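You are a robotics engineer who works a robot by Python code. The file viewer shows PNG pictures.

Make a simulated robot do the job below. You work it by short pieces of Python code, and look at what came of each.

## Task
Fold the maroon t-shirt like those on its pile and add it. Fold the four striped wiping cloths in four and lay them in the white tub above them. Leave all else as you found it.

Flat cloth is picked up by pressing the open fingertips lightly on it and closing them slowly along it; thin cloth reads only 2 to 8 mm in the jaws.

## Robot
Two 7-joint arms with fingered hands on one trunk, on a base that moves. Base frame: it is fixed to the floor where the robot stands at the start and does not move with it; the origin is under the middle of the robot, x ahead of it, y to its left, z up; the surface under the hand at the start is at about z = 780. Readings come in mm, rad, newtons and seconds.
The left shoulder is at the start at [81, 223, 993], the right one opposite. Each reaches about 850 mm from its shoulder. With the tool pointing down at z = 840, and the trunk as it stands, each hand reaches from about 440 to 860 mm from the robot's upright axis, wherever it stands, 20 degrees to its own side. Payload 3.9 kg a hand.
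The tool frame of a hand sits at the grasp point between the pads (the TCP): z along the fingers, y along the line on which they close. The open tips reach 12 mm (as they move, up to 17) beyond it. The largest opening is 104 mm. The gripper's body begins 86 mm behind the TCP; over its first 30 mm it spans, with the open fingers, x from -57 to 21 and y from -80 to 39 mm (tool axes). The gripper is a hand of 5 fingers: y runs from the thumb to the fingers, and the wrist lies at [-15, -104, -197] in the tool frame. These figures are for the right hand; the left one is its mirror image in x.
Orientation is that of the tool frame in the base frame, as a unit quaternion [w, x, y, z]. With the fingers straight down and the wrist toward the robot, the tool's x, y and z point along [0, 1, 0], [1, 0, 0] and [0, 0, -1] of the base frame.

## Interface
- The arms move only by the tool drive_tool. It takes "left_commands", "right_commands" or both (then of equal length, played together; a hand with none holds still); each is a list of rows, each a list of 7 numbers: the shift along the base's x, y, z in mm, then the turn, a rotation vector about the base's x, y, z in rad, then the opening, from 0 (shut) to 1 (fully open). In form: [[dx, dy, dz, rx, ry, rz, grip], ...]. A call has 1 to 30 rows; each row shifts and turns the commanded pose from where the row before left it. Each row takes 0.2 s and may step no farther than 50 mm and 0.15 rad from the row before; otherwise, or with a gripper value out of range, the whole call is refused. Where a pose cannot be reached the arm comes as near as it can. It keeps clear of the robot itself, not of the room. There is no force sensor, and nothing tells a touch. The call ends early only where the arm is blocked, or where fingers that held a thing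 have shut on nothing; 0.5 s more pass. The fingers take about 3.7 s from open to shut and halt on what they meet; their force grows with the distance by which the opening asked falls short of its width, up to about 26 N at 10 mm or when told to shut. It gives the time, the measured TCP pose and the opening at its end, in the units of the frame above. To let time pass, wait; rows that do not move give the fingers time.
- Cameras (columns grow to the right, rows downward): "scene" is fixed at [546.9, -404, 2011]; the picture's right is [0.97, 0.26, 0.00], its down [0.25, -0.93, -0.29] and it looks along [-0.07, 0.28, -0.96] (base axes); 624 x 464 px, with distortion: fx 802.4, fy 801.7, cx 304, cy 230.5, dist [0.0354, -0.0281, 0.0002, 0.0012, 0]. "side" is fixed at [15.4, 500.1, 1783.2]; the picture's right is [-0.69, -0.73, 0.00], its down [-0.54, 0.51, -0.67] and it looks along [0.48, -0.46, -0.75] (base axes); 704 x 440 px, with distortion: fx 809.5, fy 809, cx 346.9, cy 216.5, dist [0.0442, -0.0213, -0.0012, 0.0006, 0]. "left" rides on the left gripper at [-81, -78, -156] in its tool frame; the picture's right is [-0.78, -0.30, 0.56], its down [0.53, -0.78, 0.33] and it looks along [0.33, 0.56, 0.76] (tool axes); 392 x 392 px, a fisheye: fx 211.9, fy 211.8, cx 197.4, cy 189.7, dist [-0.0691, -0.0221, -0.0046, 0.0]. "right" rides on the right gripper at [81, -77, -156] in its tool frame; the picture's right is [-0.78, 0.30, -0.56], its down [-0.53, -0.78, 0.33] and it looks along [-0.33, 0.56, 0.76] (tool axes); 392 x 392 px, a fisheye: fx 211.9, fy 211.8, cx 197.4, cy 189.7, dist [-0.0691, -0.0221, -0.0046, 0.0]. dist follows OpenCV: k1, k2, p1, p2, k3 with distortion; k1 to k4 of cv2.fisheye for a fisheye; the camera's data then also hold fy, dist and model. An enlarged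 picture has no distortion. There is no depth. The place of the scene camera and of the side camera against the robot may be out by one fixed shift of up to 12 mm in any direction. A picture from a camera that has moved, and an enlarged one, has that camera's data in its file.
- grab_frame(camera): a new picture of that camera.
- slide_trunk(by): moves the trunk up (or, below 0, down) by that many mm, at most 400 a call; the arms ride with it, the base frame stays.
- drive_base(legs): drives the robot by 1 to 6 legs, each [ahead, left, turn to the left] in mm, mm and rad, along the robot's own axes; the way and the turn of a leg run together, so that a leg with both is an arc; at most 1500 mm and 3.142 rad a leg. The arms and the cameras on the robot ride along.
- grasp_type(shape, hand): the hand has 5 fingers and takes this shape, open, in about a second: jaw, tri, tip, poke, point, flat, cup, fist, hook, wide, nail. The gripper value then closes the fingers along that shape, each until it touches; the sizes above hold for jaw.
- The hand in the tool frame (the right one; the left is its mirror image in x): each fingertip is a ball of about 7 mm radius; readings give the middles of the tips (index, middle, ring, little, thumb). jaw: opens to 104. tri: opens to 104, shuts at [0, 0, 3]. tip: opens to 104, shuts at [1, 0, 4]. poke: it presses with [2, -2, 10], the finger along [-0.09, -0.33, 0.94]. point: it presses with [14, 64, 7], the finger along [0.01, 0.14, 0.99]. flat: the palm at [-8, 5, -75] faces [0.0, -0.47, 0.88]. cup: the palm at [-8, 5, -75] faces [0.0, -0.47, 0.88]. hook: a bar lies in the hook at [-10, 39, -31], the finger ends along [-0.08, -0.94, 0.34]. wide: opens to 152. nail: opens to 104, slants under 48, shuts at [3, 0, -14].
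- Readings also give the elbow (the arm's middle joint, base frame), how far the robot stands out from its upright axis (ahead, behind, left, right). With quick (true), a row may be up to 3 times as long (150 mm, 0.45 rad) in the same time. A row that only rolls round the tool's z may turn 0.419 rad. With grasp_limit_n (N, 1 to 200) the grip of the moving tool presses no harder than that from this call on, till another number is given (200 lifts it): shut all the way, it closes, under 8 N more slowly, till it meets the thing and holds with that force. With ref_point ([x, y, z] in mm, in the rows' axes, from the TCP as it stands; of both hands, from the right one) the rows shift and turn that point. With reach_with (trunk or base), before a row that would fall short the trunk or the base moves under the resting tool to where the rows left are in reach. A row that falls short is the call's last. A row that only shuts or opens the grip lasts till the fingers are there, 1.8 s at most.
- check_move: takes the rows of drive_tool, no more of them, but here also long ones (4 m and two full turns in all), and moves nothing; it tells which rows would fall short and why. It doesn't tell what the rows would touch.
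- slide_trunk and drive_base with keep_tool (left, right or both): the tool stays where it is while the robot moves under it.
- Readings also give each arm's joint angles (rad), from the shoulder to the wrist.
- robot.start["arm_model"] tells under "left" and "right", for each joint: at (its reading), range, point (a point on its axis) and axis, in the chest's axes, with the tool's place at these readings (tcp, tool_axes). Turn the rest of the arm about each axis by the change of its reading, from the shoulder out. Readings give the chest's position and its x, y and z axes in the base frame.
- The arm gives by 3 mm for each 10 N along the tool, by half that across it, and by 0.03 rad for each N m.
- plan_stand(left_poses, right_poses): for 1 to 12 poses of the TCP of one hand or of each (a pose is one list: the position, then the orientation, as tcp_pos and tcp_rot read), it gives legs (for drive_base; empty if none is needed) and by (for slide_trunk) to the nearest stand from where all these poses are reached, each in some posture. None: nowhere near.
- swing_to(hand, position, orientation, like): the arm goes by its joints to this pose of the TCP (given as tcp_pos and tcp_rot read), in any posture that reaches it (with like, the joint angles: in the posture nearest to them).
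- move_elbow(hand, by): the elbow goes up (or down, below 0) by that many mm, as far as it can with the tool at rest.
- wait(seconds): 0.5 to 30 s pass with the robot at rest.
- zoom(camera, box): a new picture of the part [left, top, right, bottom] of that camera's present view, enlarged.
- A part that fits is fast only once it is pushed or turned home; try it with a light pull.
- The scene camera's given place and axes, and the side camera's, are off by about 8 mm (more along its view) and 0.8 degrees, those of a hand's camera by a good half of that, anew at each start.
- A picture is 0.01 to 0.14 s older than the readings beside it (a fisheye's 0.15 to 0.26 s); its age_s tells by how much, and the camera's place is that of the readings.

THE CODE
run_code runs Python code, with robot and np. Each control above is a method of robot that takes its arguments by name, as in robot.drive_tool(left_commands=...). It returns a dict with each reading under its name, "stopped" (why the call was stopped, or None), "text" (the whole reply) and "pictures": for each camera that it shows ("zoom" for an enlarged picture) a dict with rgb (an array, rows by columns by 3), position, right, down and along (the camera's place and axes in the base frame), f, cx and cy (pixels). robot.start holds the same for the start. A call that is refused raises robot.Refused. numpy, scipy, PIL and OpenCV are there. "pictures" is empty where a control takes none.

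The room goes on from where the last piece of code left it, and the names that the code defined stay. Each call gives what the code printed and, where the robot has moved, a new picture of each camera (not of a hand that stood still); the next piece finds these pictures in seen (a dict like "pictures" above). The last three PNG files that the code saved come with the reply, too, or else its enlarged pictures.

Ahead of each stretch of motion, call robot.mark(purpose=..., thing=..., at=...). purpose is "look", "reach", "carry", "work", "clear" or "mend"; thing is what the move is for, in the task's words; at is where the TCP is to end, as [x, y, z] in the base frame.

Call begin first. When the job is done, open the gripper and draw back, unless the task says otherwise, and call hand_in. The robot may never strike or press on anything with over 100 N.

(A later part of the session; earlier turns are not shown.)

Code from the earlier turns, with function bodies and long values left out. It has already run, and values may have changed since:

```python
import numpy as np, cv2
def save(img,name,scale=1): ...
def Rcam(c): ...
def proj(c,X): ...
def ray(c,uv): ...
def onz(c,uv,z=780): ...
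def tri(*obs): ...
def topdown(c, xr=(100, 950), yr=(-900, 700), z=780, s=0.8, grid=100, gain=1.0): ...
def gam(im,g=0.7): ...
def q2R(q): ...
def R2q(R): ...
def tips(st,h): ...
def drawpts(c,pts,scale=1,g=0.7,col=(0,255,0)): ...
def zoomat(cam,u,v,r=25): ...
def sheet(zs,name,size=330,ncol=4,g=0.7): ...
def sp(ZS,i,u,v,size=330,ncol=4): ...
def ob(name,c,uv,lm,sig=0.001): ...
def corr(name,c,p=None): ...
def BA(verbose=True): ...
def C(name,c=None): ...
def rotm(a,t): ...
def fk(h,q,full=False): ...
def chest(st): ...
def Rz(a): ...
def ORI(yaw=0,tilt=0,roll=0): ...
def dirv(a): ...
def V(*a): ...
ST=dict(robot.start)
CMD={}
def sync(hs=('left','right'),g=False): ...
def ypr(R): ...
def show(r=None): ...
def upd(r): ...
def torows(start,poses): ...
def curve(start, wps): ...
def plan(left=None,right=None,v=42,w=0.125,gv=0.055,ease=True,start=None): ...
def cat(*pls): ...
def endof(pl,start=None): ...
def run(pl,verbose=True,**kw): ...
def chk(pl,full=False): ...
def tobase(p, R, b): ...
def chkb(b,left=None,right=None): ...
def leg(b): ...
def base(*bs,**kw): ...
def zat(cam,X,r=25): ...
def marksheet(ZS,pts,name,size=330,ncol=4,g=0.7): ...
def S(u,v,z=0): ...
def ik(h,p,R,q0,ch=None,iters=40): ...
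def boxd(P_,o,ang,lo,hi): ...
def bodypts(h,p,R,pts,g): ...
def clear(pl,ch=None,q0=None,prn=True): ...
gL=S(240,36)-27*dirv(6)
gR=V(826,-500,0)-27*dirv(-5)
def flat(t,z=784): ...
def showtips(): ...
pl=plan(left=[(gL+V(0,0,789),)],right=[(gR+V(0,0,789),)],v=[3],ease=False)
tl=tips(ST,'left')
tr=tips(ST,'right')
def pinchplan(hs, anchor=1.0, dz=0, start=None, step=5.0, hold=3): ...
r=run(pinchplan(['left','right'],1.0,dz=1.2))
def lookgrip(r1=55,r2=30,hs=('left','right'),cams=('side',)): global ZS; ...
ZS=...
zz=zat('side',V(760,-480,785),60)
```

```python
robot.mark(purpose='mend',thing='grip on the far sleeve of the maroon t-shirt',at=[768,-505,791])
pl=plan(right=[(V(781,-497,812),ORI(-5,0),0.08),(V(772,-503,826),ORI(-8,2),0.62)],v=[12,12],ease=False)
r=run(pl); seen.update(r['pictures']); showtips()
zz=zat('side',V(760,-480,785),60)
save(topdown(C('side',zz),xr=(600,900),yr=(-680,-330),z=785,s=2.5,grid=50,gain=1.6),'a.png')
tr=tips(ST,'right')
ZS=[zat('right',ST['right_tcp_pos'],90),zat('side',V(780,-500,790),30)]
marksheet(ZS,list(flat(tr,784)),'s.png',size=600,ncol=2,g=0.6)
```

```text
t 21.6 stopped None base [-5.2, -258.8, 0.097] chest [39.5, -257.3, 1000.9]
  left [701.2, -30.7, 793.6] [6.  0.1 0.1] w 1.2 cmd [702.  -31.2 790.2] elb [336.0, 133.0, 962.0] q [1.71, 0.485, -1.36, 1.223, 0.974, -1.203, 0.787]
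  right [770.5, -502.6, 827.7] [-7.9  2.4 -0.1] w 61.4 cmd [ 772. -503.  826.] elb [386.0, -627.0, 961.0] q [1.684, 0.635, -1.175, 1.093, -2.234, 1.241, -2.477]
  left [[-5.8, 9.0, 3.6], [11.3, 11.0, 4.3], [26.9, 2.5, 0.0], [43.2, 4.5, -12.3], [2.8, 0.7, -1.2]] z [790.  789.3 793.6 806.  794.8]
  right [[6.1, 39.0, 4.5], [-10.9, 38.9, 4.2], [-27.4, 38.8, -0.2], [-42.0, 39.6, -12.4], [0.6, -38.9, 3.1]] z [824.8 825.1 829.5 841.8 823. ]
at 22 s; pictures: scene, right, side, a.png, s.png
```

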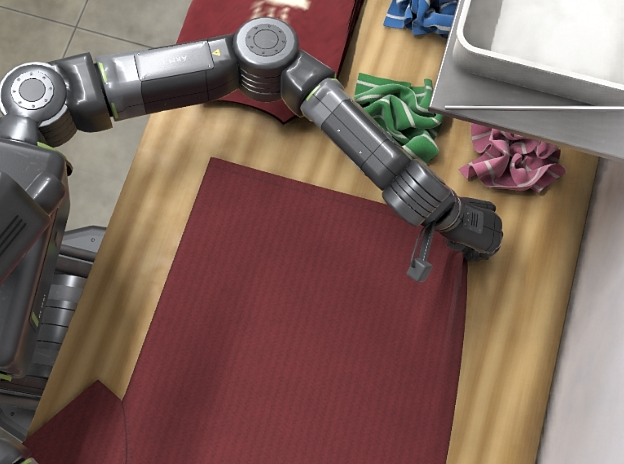

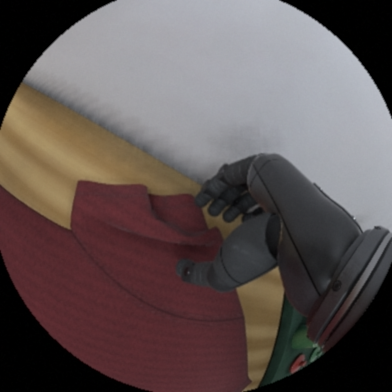

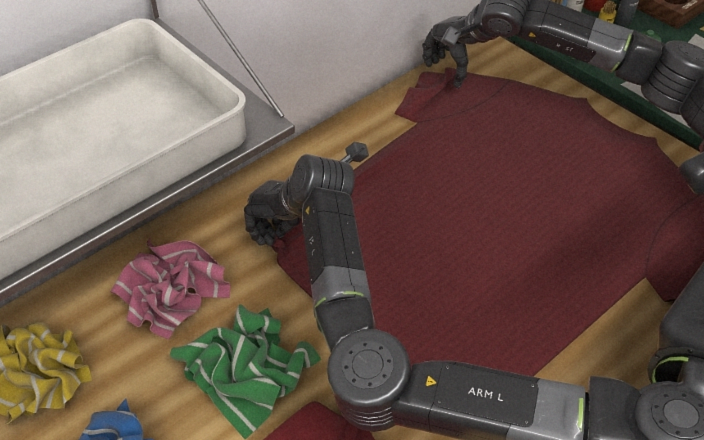

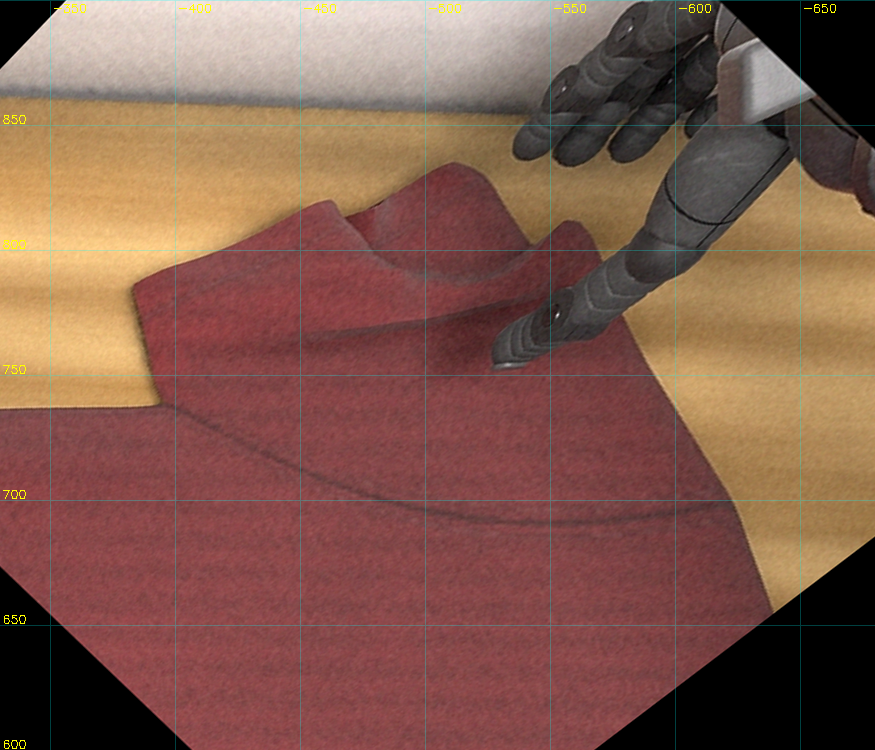

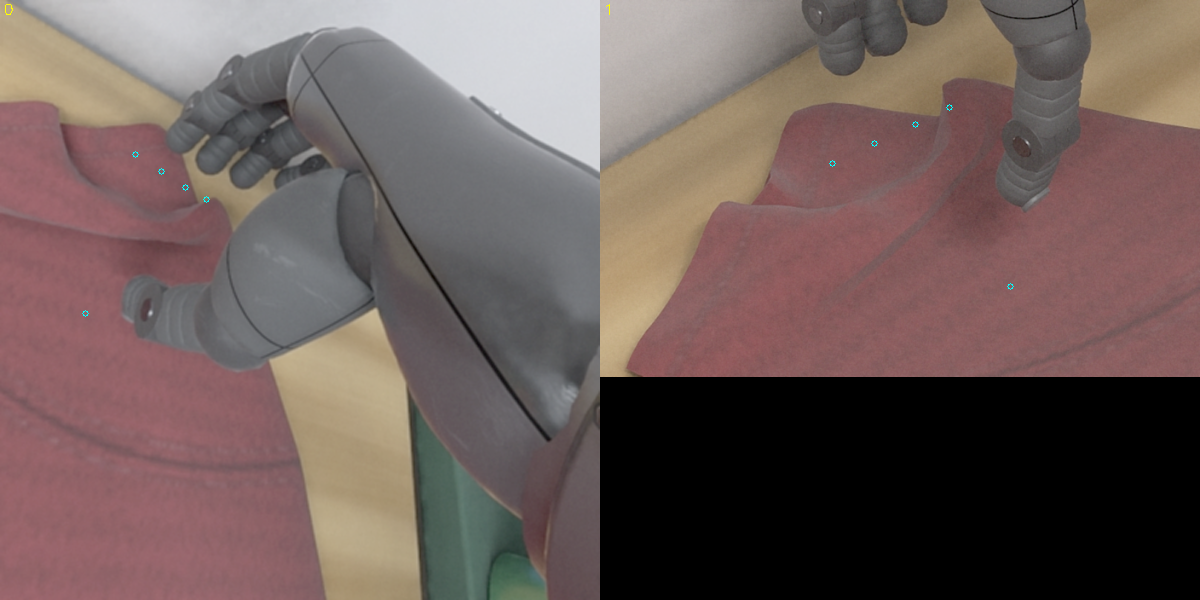

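```python
p1=plan(right=[(V(778,-500,802),ORI(-8,2),0.58),(V(778,-500,790.5),)],v=[14,5],ease=False)
p2=pinchplan(['right'],0.0,start=endof(p1))
r=run(cat(p1,p2),grasp_limit_n=15); seen.update(r['pictures']); showtips()
lookgrip()
```

```text
t 27.9 stopped None base [-5.2, -258.8, 0.097] chest [39.3, -257.1, 1000.9]
  left [701.1, -30.6, 793.6] [6.  0.2 0.2] w 1.2 cmd [702.  -31.2 790.2] elb [336.0, 132.0, 962.0] q [1.71, 0.485, -1.36, 1.223, 0.974, -1.203, 0.787]
  right [776.6, -499.2, 792.6] [-7.8  2.3 -0.2] w 7.8 cmd [ 778.  -500.   790.5] elb [387.0, -622.0, 947.0] q [1.635, 0.614, -1.192, 1.056, -2.257, 1.169, -2.464]
  left [[-5.8, 9.0, 3.6], [11.3, 11.0, 4.3], [26.9, 2.5, 0.0], [43.2, 4.5, -12.3], [2.8, 0.7, -1.2]] z [790.  789.4 793.7 806.  794.8]
  right [[5.6, 11.5, 4.4], [-11.1, 10.9, 3.5], [-28.0, 8.0, -0.1], [-42.6, 9.5, -12.6], [2.0, -3.3, 0.6]] z [788.6 789.6 793.1 805.7 791.9]
at 28 s; pictures: scene, right, side, s.png
```

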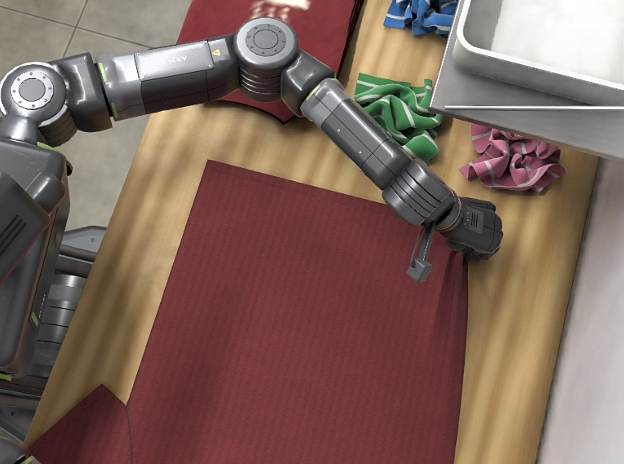

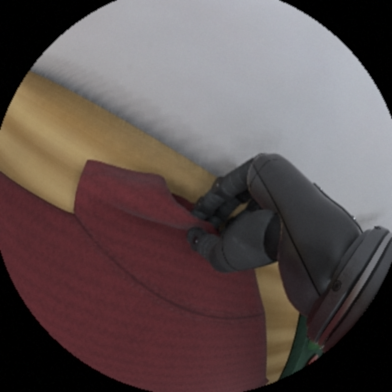

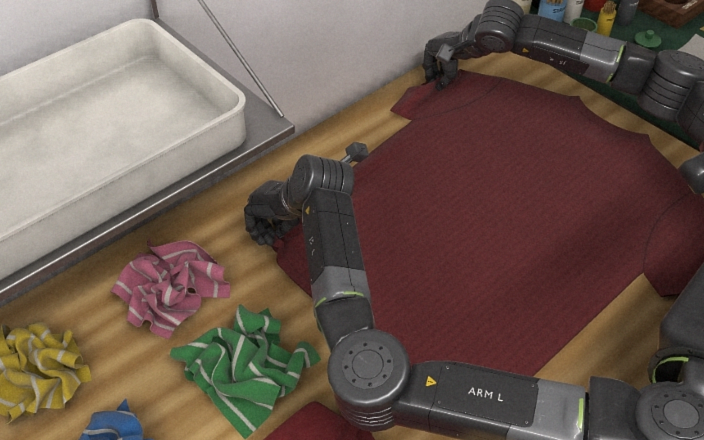

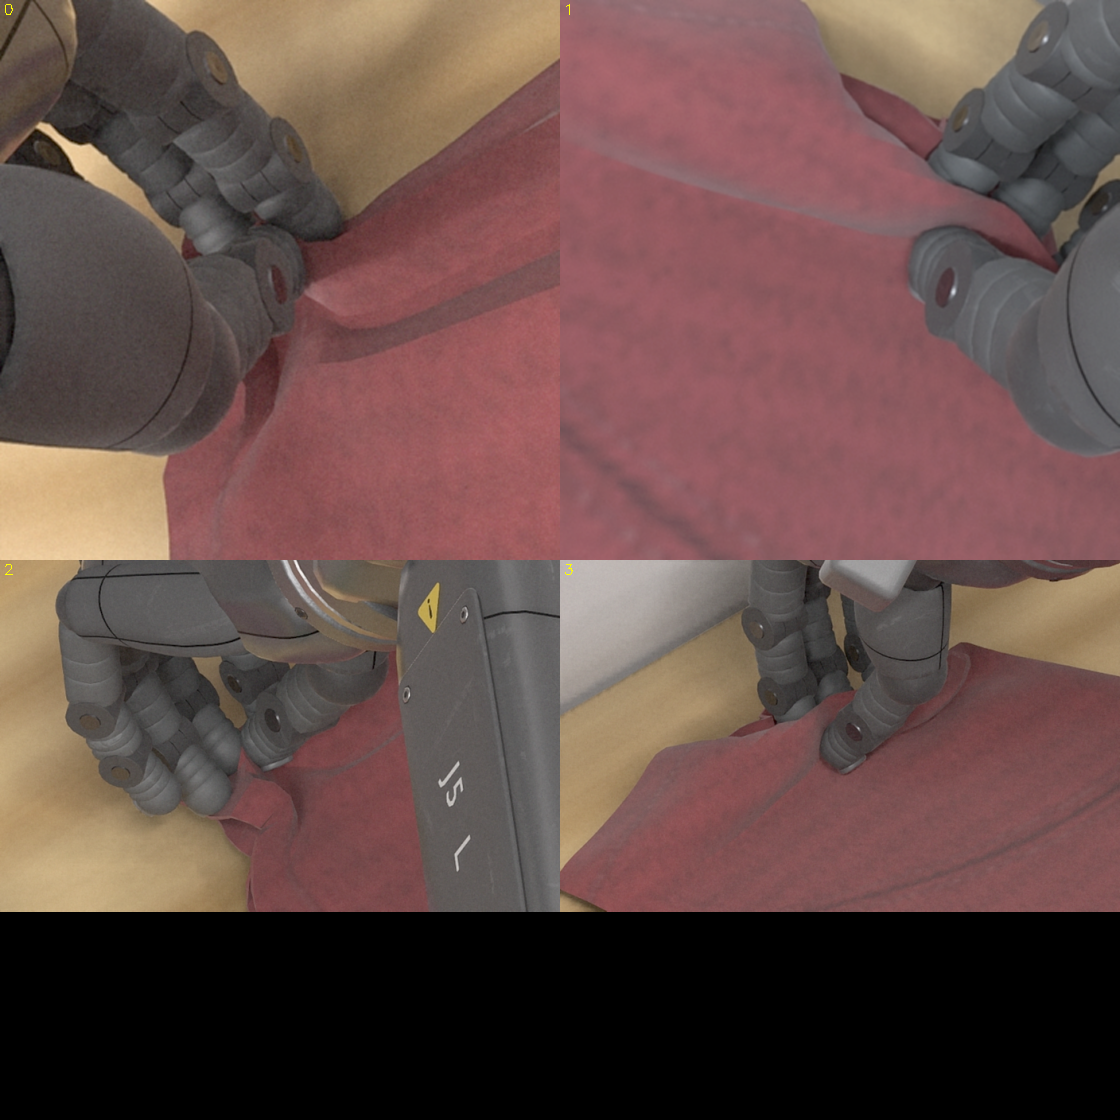

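```python
robot.mark(purpose='work',thing='fold the far side of the maroon t-shirt',at=[520,-490,805])
pl=plan(left=[(V(693,-31,822),)],right=[(V(768,-499,835),)],v=12,ease=False)
r=run(pl); seen.update(r['pictures']); showtips()
lookgrip()
save(topdown(C('side'),xr=(50,950),yr=(-800,100),z=784,s=1.1,gain=1.5),'a.png')
```

```text
t 29.3 stopped None base [-5.2, -258.8, 0.097] chest [40.1, -257.1, 1000.8]
  left [692.2, -30.9, 822.9] [ 6. -0.  0.] w 1.2 cmd [693. -31. 822.] elb [334.0, 138.0, 974.0] q [1.749, 0.506, -1.333, 1.272, 0.998, -1.269, 0.787]
  right [766.7, -498.7, 835.5] [-7.8  2.3 -0.2] w 7.8 cmd [ 768. -499.  835.] elb [385.0, -629.0, 965.0] q [1.698, 0.642, -1.18, 1.121, -2.229, 1.262, -2.461]
  left [[-5.8, 9.0, 3.6], [11.3, 11.0, 4.3], [26.9, 2.5, 0.0], [43.2, 4.5, -12.3], [2.8, 0.7, -1.2]] z [819.3 818.6 822.9 835.2 824.1]
  right [[5.6, 11.5, 4.4], [-11.1, 10.9, 3.5], [-26.5, 5.8, 0.5], [-42.6, 9.5, -12.6], [2.0, -3.3, 0.6]] z [831.5 832.5 835.3 848.6 834.8]
at 30 s; pictures: scene, right, left, side, s.png, a.png
```

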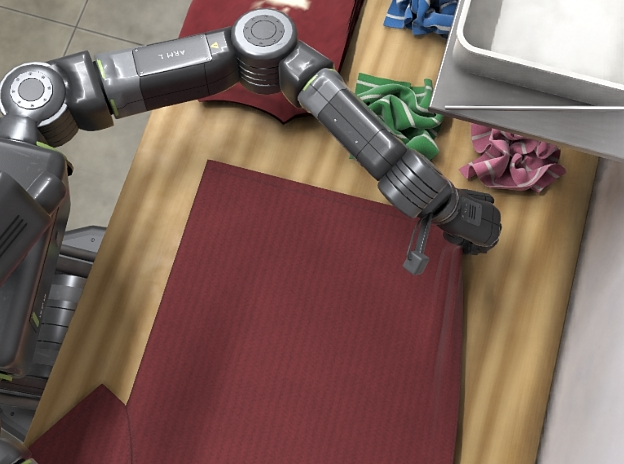

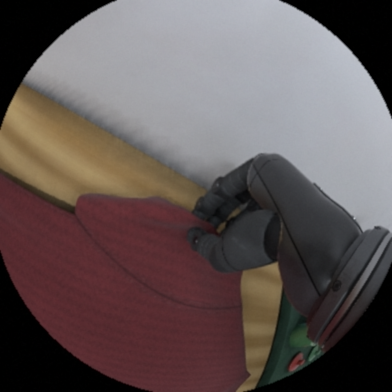

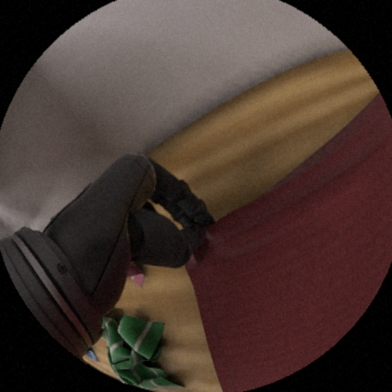

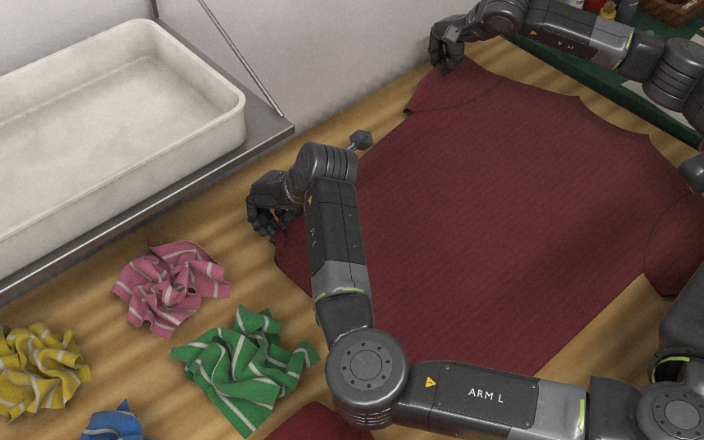

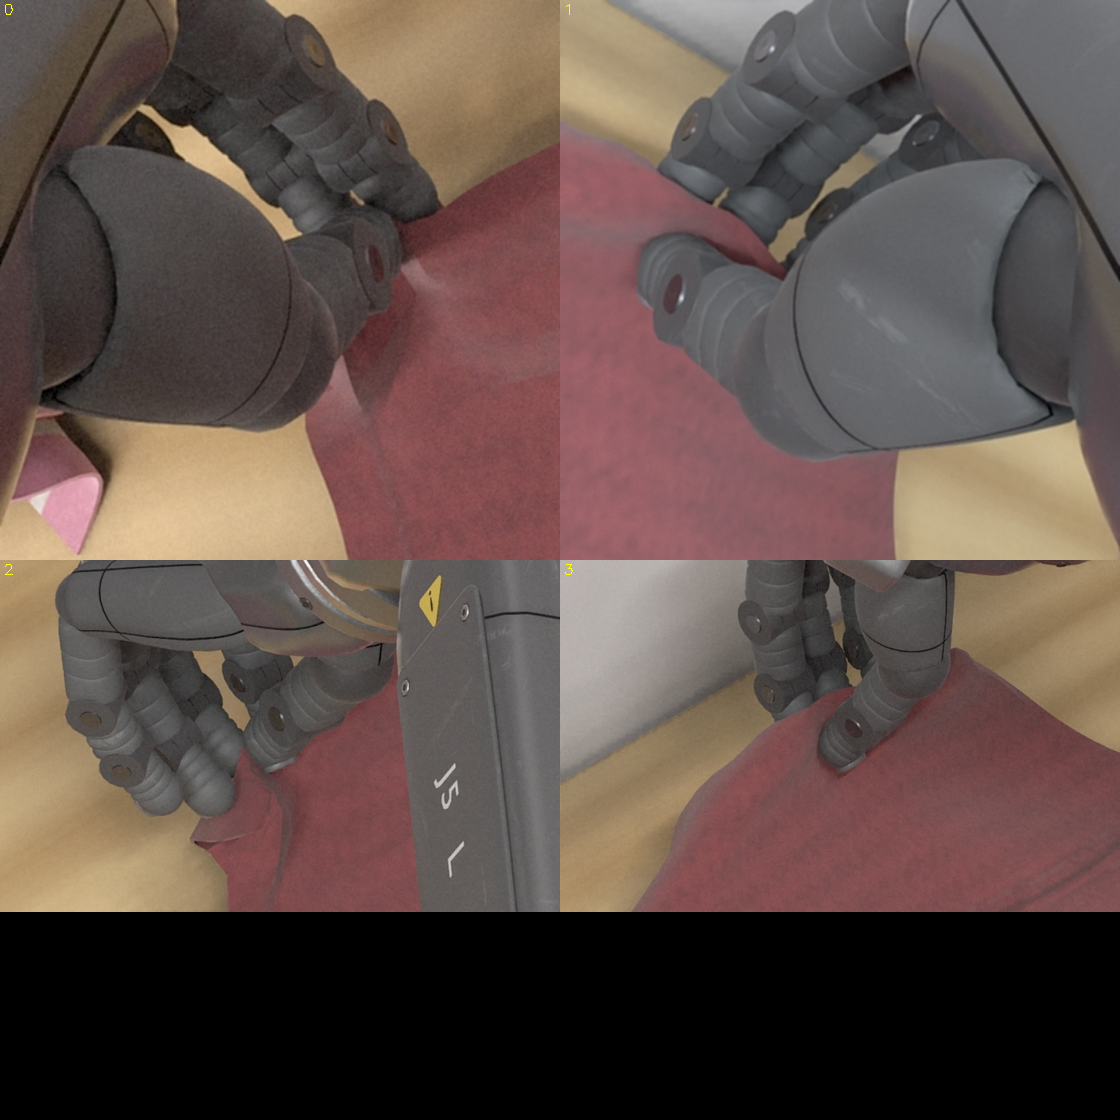

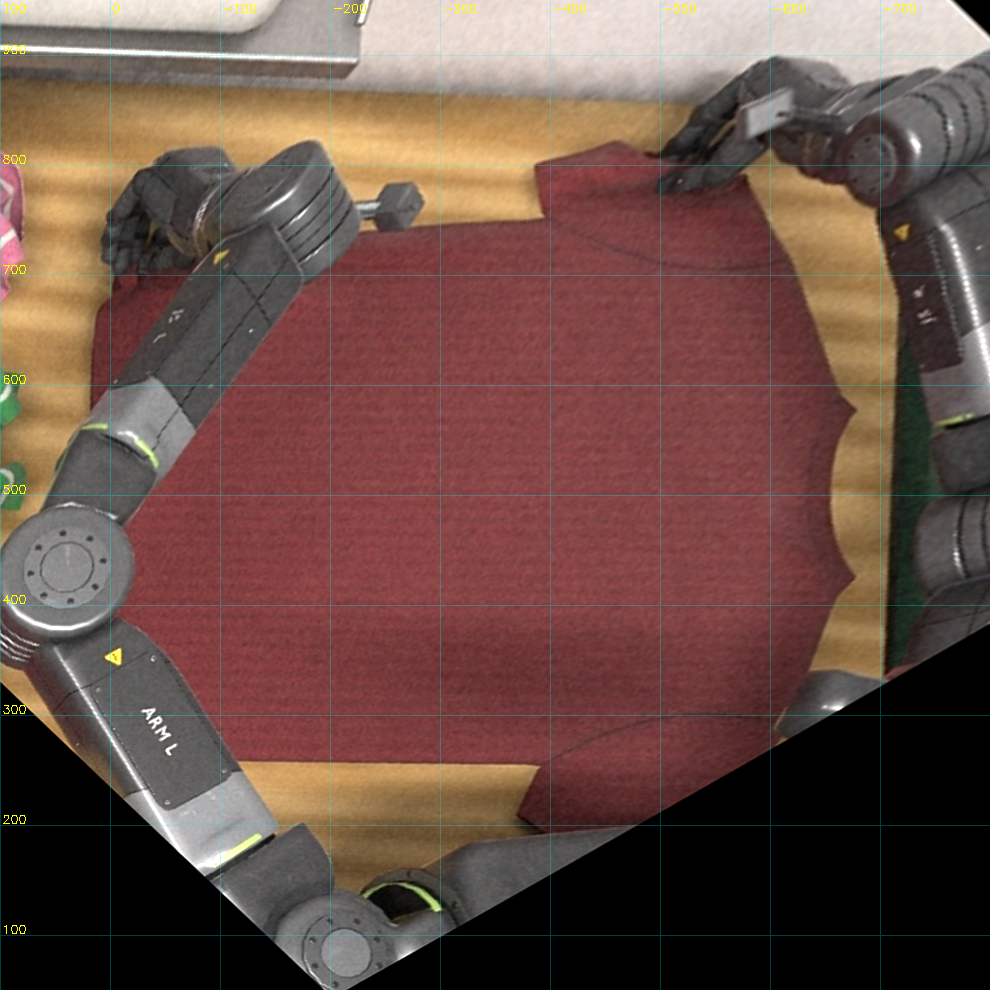

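```python
pl=plan(left=[(V(668,-30,848),ORI(3)),(V(632,-28,858),ORI(0))],right=[(V(712,-497,882),ORI(-5,2)),(V(628,-496,902),ORI(-3,2))],v=20)
clear(pl)
r=run(pl); seen.update(r['pictures'])
save(np.hstack([topdown(C('side'),xr=(150,900),yr=(-750,100),z=784,s=0.8,gain=1.5),topdown(C('scene'),xr=(150,900),yr=(-550,100),z=784,s=0.8,gain=1.4)]),'a.png')
lookgrip(100,60)
```

```text
left shelf,tub,wall,table,-ep,-er min [ 23.52  67.03 139.08 121.57  -0.15  -0.  ] at [5 5 0 0 1 1] of 9 q [ 1.77  0.66 -1.29  1.55  1.07 -1.35  0.78]
right shelf,tub,wall,table,-ep,-er min [418.41 465.83  53.   120.82  -0.14  -0.  ] at [4 5 0 0 8 8] of 9 q [ 1.72  0.95 -1.1   1.76 -2.09  1.53 -2.29]
t 32.9 stopped None base [-5.2, -258.8, 0.097] chest [39.5, -257.2, 1000.9]
  left [631.2, -27.6, 858.9] [ 0.2 -0.2  0. ] w 1.2 cmd [632. -28. 858.] elb [303.0, 182.0, 986.0] q [1.782, 0.668, -1.3, 1.564, 1.08, -1.353, 0.787]
  right [627.6, -496.0, 903.4] [-3.1  2.1  0.1] w 7.8 cmd [ 628. -496.  902.] elb [325.0, -711.0, 978.0] q [1.712, 0.949, -1.075, 1.772, -2.1, 1.545, -2.29]
at 33 s; pictures: scene, right, left, side, a.png, s.png
```

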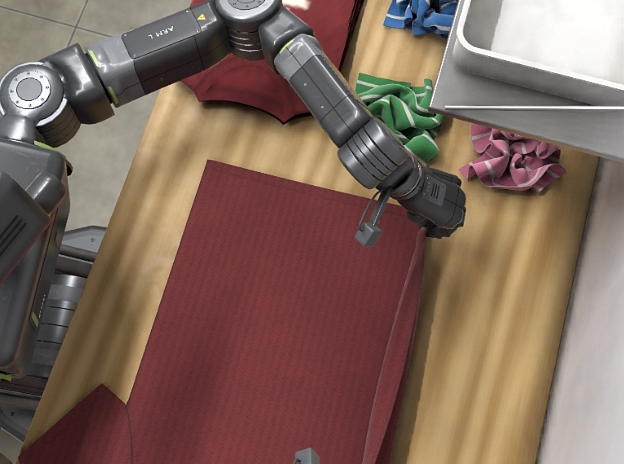

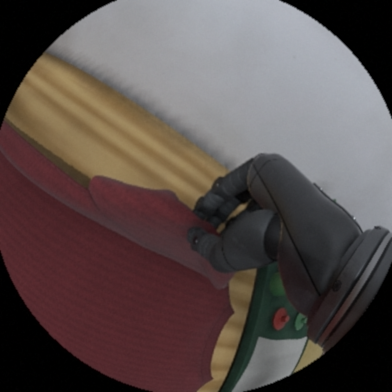

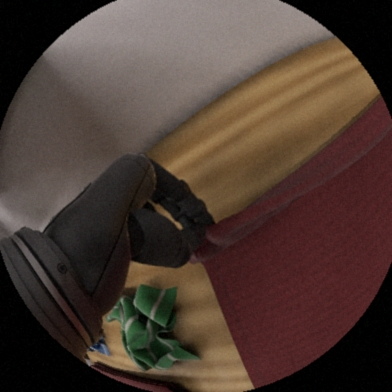

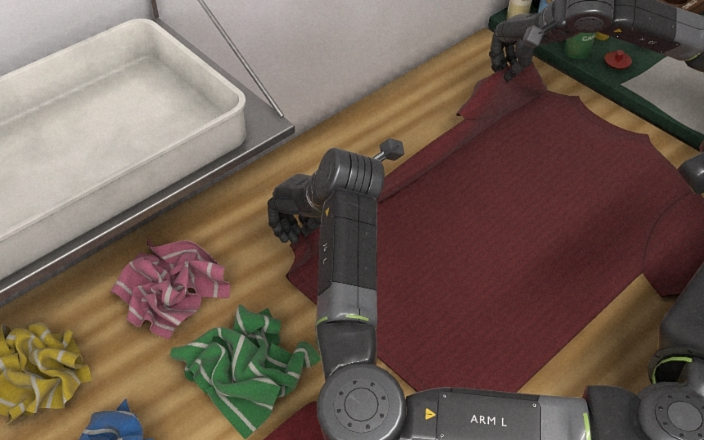

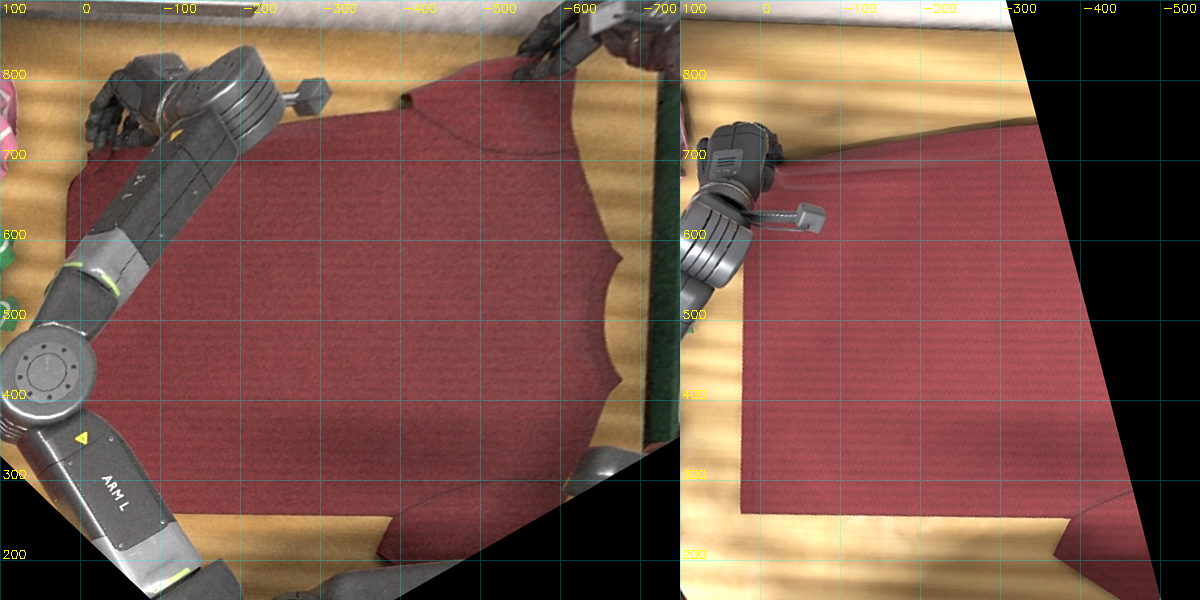

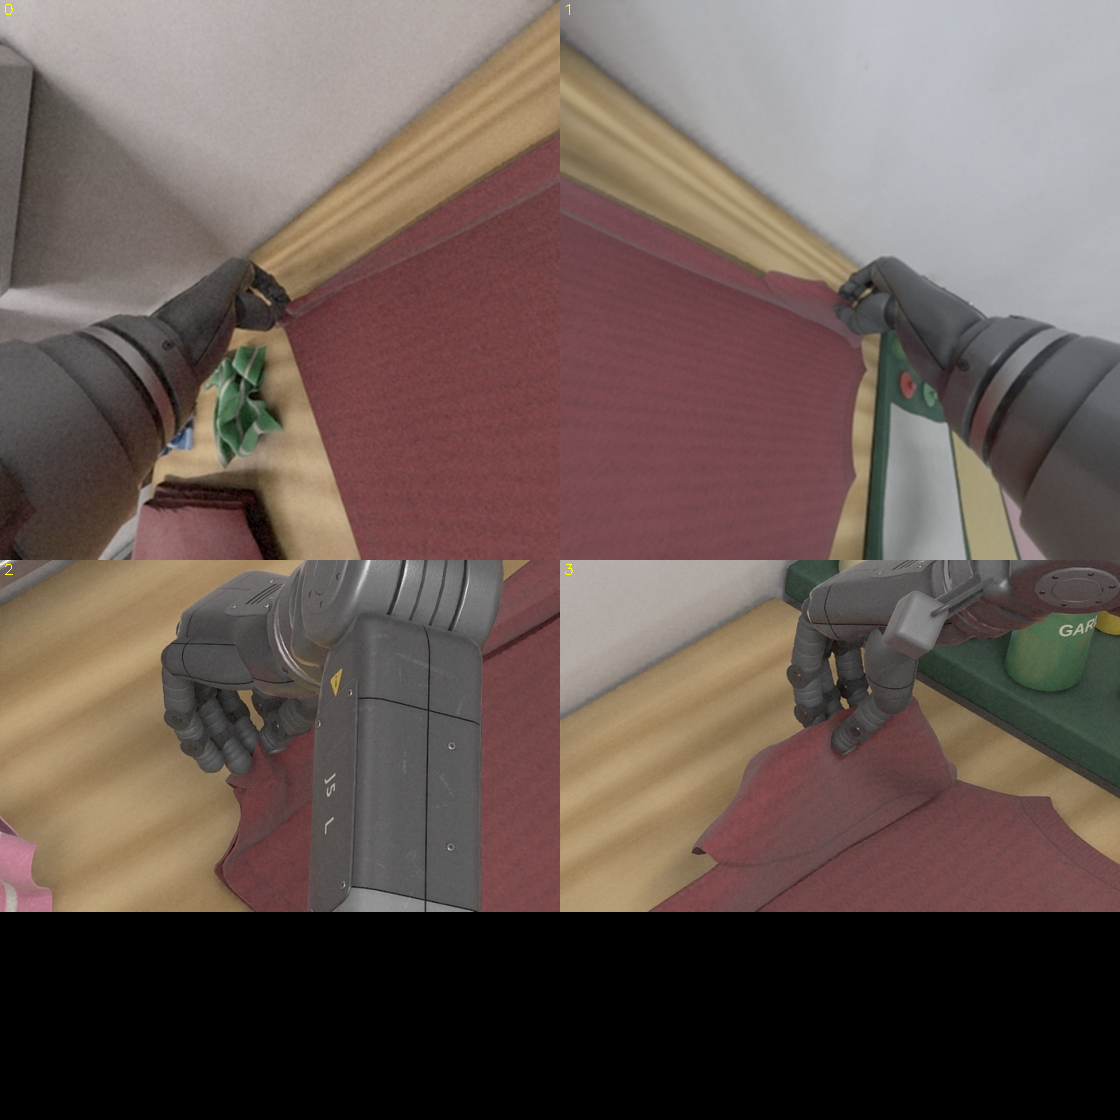

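```python
def snap(cams=('scene','side','left','right')):
    for c in cams: seen[c]=robot.grab_frame(camera=c)['pictures'][c]
def zbox(cam,box):
    z=robot.zoom(camera=cam,box=[int(x) for x in box])['pictures']['zoom']; z['cam']=cam; return z
def zreg(cam,xr,yr,z=785,pad=4):
    W,H={'scene':(624,464),'side':(704,440),'left':(392,392),'right':(392,392)}[cam]
    uv=proj(C(cam),np.array([[x,y,z] for x in xr for y in yr],float))
    l,t=np.maximum(uv.min(0)-pad,0); r,b=np.minimum(uv.max(0)+pad,[W,H]); return zbox(cam,[l,t,r,b])
def td(cam,xr,yr,z=785,s=1.2,grid=50,g=0.65,zoom=True):
    c=zreg(cam,xr,yr,z) if zoom else dict(seen[cam]); c['rgb']=gam(c['rgb'],g)
    return topdown(C(cam,c),xr=xr,yr=yr,z=z,s=s,grid=grid)
snap()
a=zbox('side',[260,30,580,320]); b=zbox('scene',[290,190,520,464])
save(gam(a['rgb'],0.6),'a.png',1.5); save(gam(b['rgb'],0.6),'b.png',1.5)
```

```text
at 33 s; pictures: a.png, b.png
```

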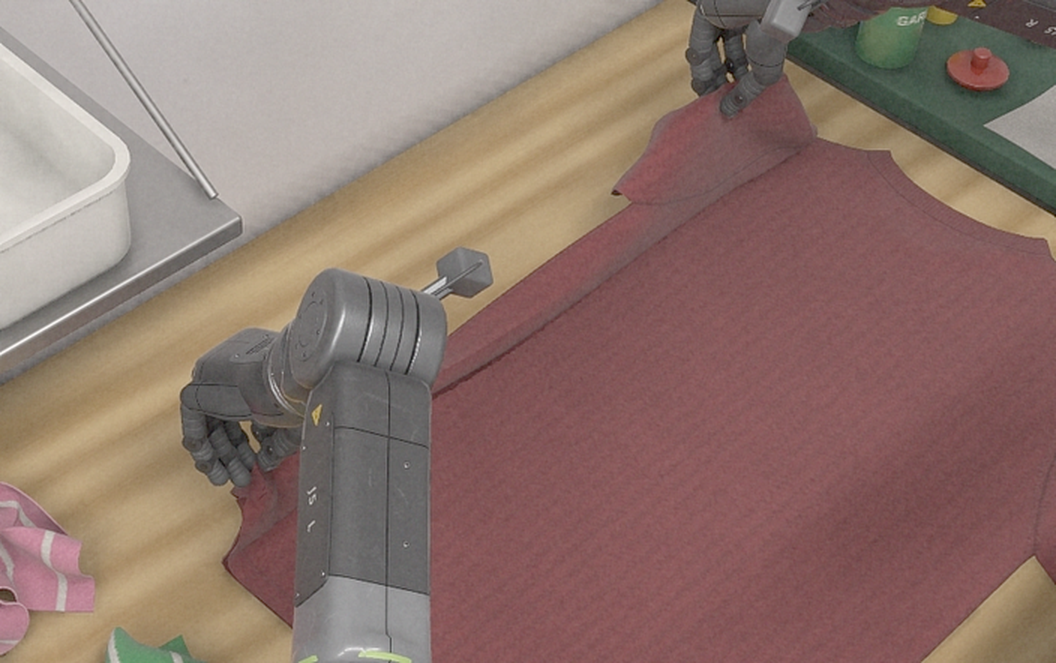

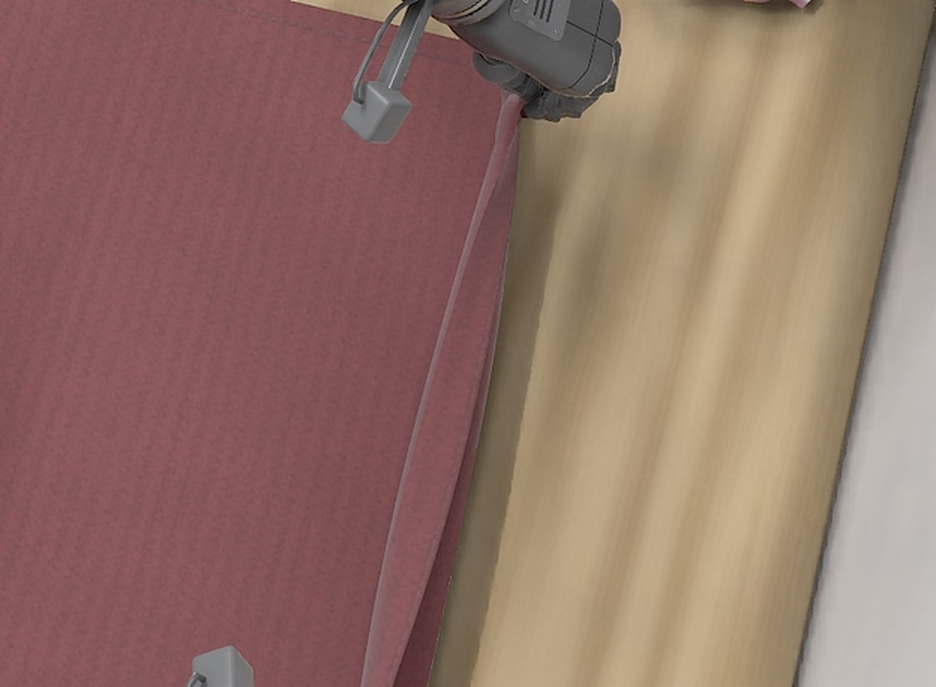

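```python
pl=plan(left=[(V(598,-25,838),ORI(0,10)),(V(579,-24,804),ORI(0,18))],right=[(V(562,-498,866),ORI(-2,12)),(V(526,-499,810),ORI(0,20))],v=18)
clear(pl)
r=run(pl); snap()
def views(xr,yr,z=785,s=1.0,name='a.png',g=0.65):
    save(np.hstack([td('side',xr,yr,z,s,g=g),td('scene',xr,yr,z,s,g=g)]),name)
views((200,800),(-720,80),s=0.9)
a=zbox('side',[260,30,620,330]); save(gam(a['rgb'],0.6),'b.png',1.5)
```

```text
left shelf,tub,wall,table,-ep,-er min [ 35.38  75.72 202.92  76.18  -0.2   -0.  ] at [0 0 0 8 0 0] of 9 q [ 1.56  0.91 -1.35  2.03  0.58 -1.16  1.15]
right shelf,tub,wall,table,-ep,-er min [422.86 470.54 196.59  79.13  -0.01  -0.  ] at [0 0 0 8 7 7] of 9 q [ 1.34  1.33 -1.17  2.39 -2.64  1.22 -1.84]
t 35.5 stopped None base [-5.2, -258.8, 0.097] chest [37.7, -257.3, 1002.0]
  left [577.0, -23.9, 805.1] [ 0.1 17.7 -0.1] w 0.9 cmd [579. -24. 804.] elb [237.0, 235.0, 941.0] q [1.557, 0.915, -1.349, 2.039, 0.585, -1.169, 1.155]
  right [525.0, -498.3, 811.8] [-0.1 19.9  0. ] w 7.8 cmd [ 526. -499.  810.] elb [214.0, -779.0, 955.0] q [1.328, 1.332, -1.159, 2.402, -2.639, 1.236, -1.847]
at 36 s; pictures: scene, right, left, side, a.png, b.png
```

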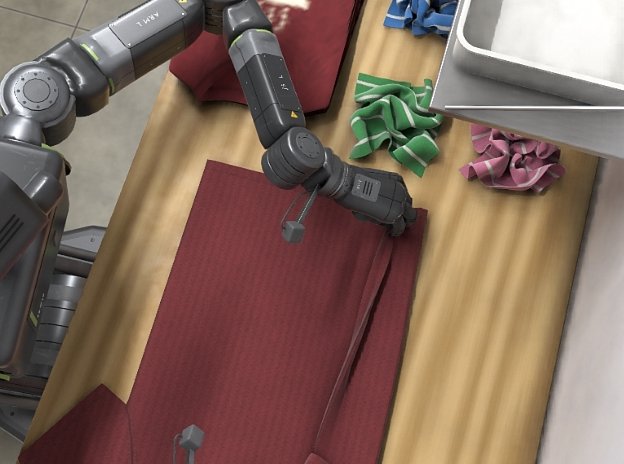

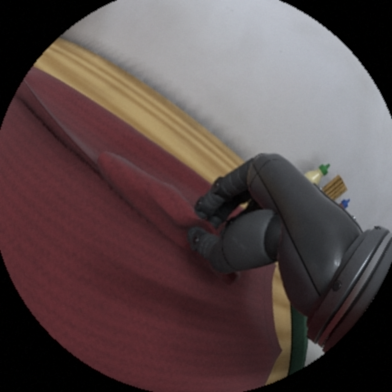

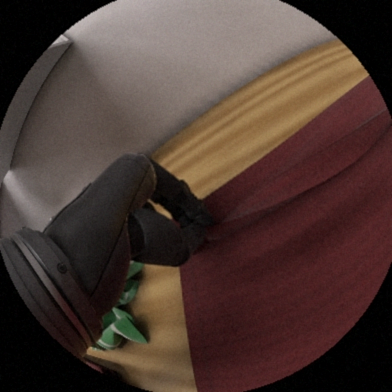

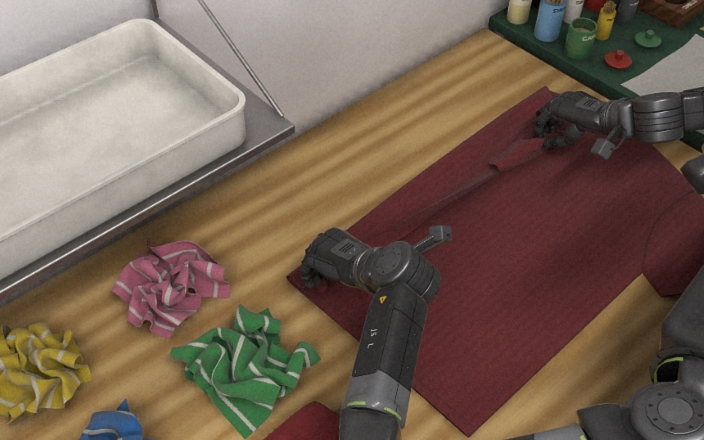

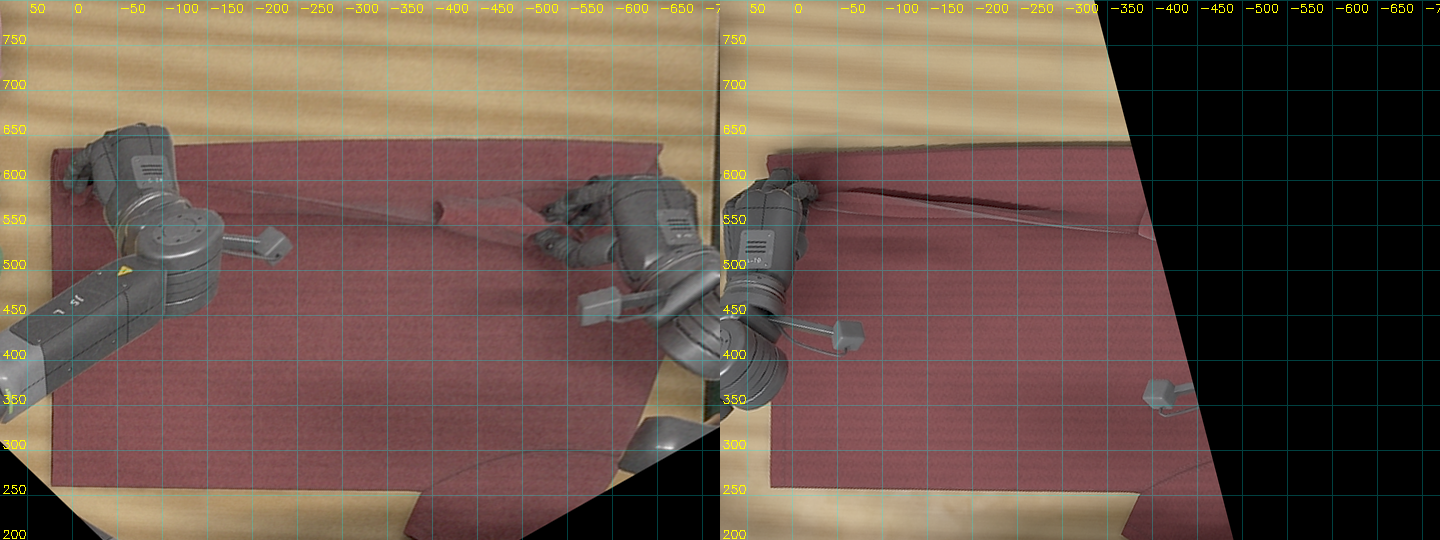

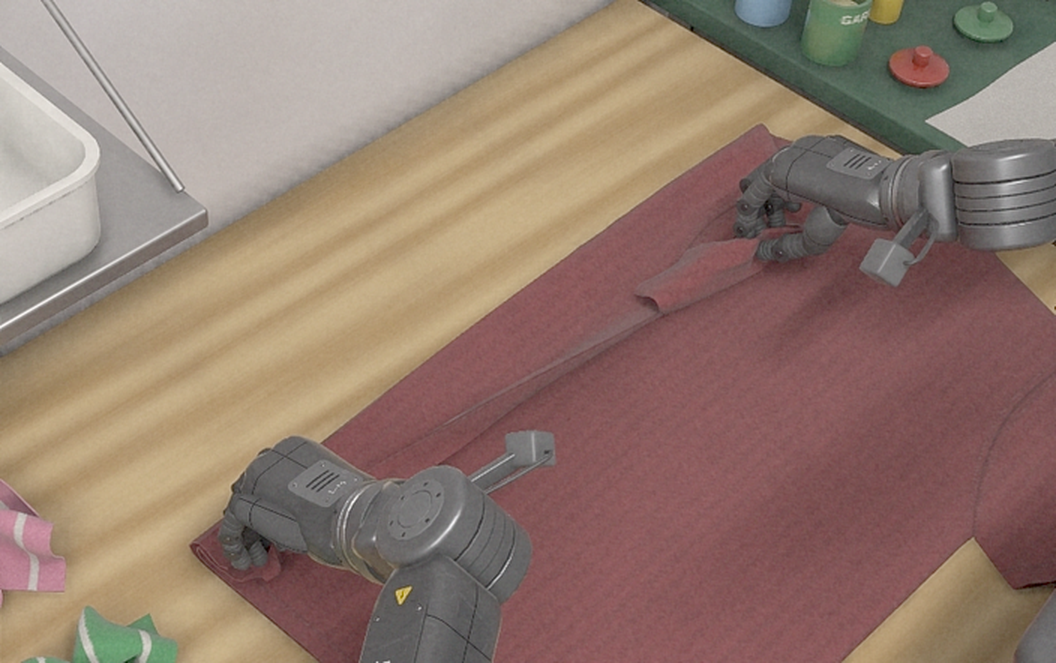

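```python
p1=plan(left=[(V(600,-24,808),)],right=[(V(529,-499,812),)],v=9,ease=False)
r=run(p1,verbose=False)
robot.mark(purpose='clear',thing='far flap of the maroon t-shirt',at=[470,-499,860])
p2=plan(left=[(V(590,-24,816),None,0.3)],right=[(V(518,-499,821),None,0.3)],ease=False)
p2={h:p2[h]+[p2[h][-1]] for h in p2}
r=run(p2); snap()
views((200,800),(-720,80),s=0.9)
lookgrip(70,40)
```

```text
t 38.7 stopped None base [-5.2, -258.8, 0.097] chest [38.3, -257.2, 1000.9]
  left [588.8, -23.7, 816.6] [ 0.1 18.1 -0. ] w 31.9 cmd [590. -24. 816.] elb [244.0, 232.0, 947.0] q [1.599, 0.895, -1.354, 2.002, 0.618, -1.166, 1.134]
  right [517.5, -498.8, 823.2] [-0.1 19.8 -0.1] w 30.1 cmd [ 518. -499.  821.] elb [210.0, -781.0, 959.0] q [1.353, 1.349, -1.136, 2.433, -2.592, 1.262, -1.857]
at 39 s; pictures: scene, right, left, side, a.png, s.png
```

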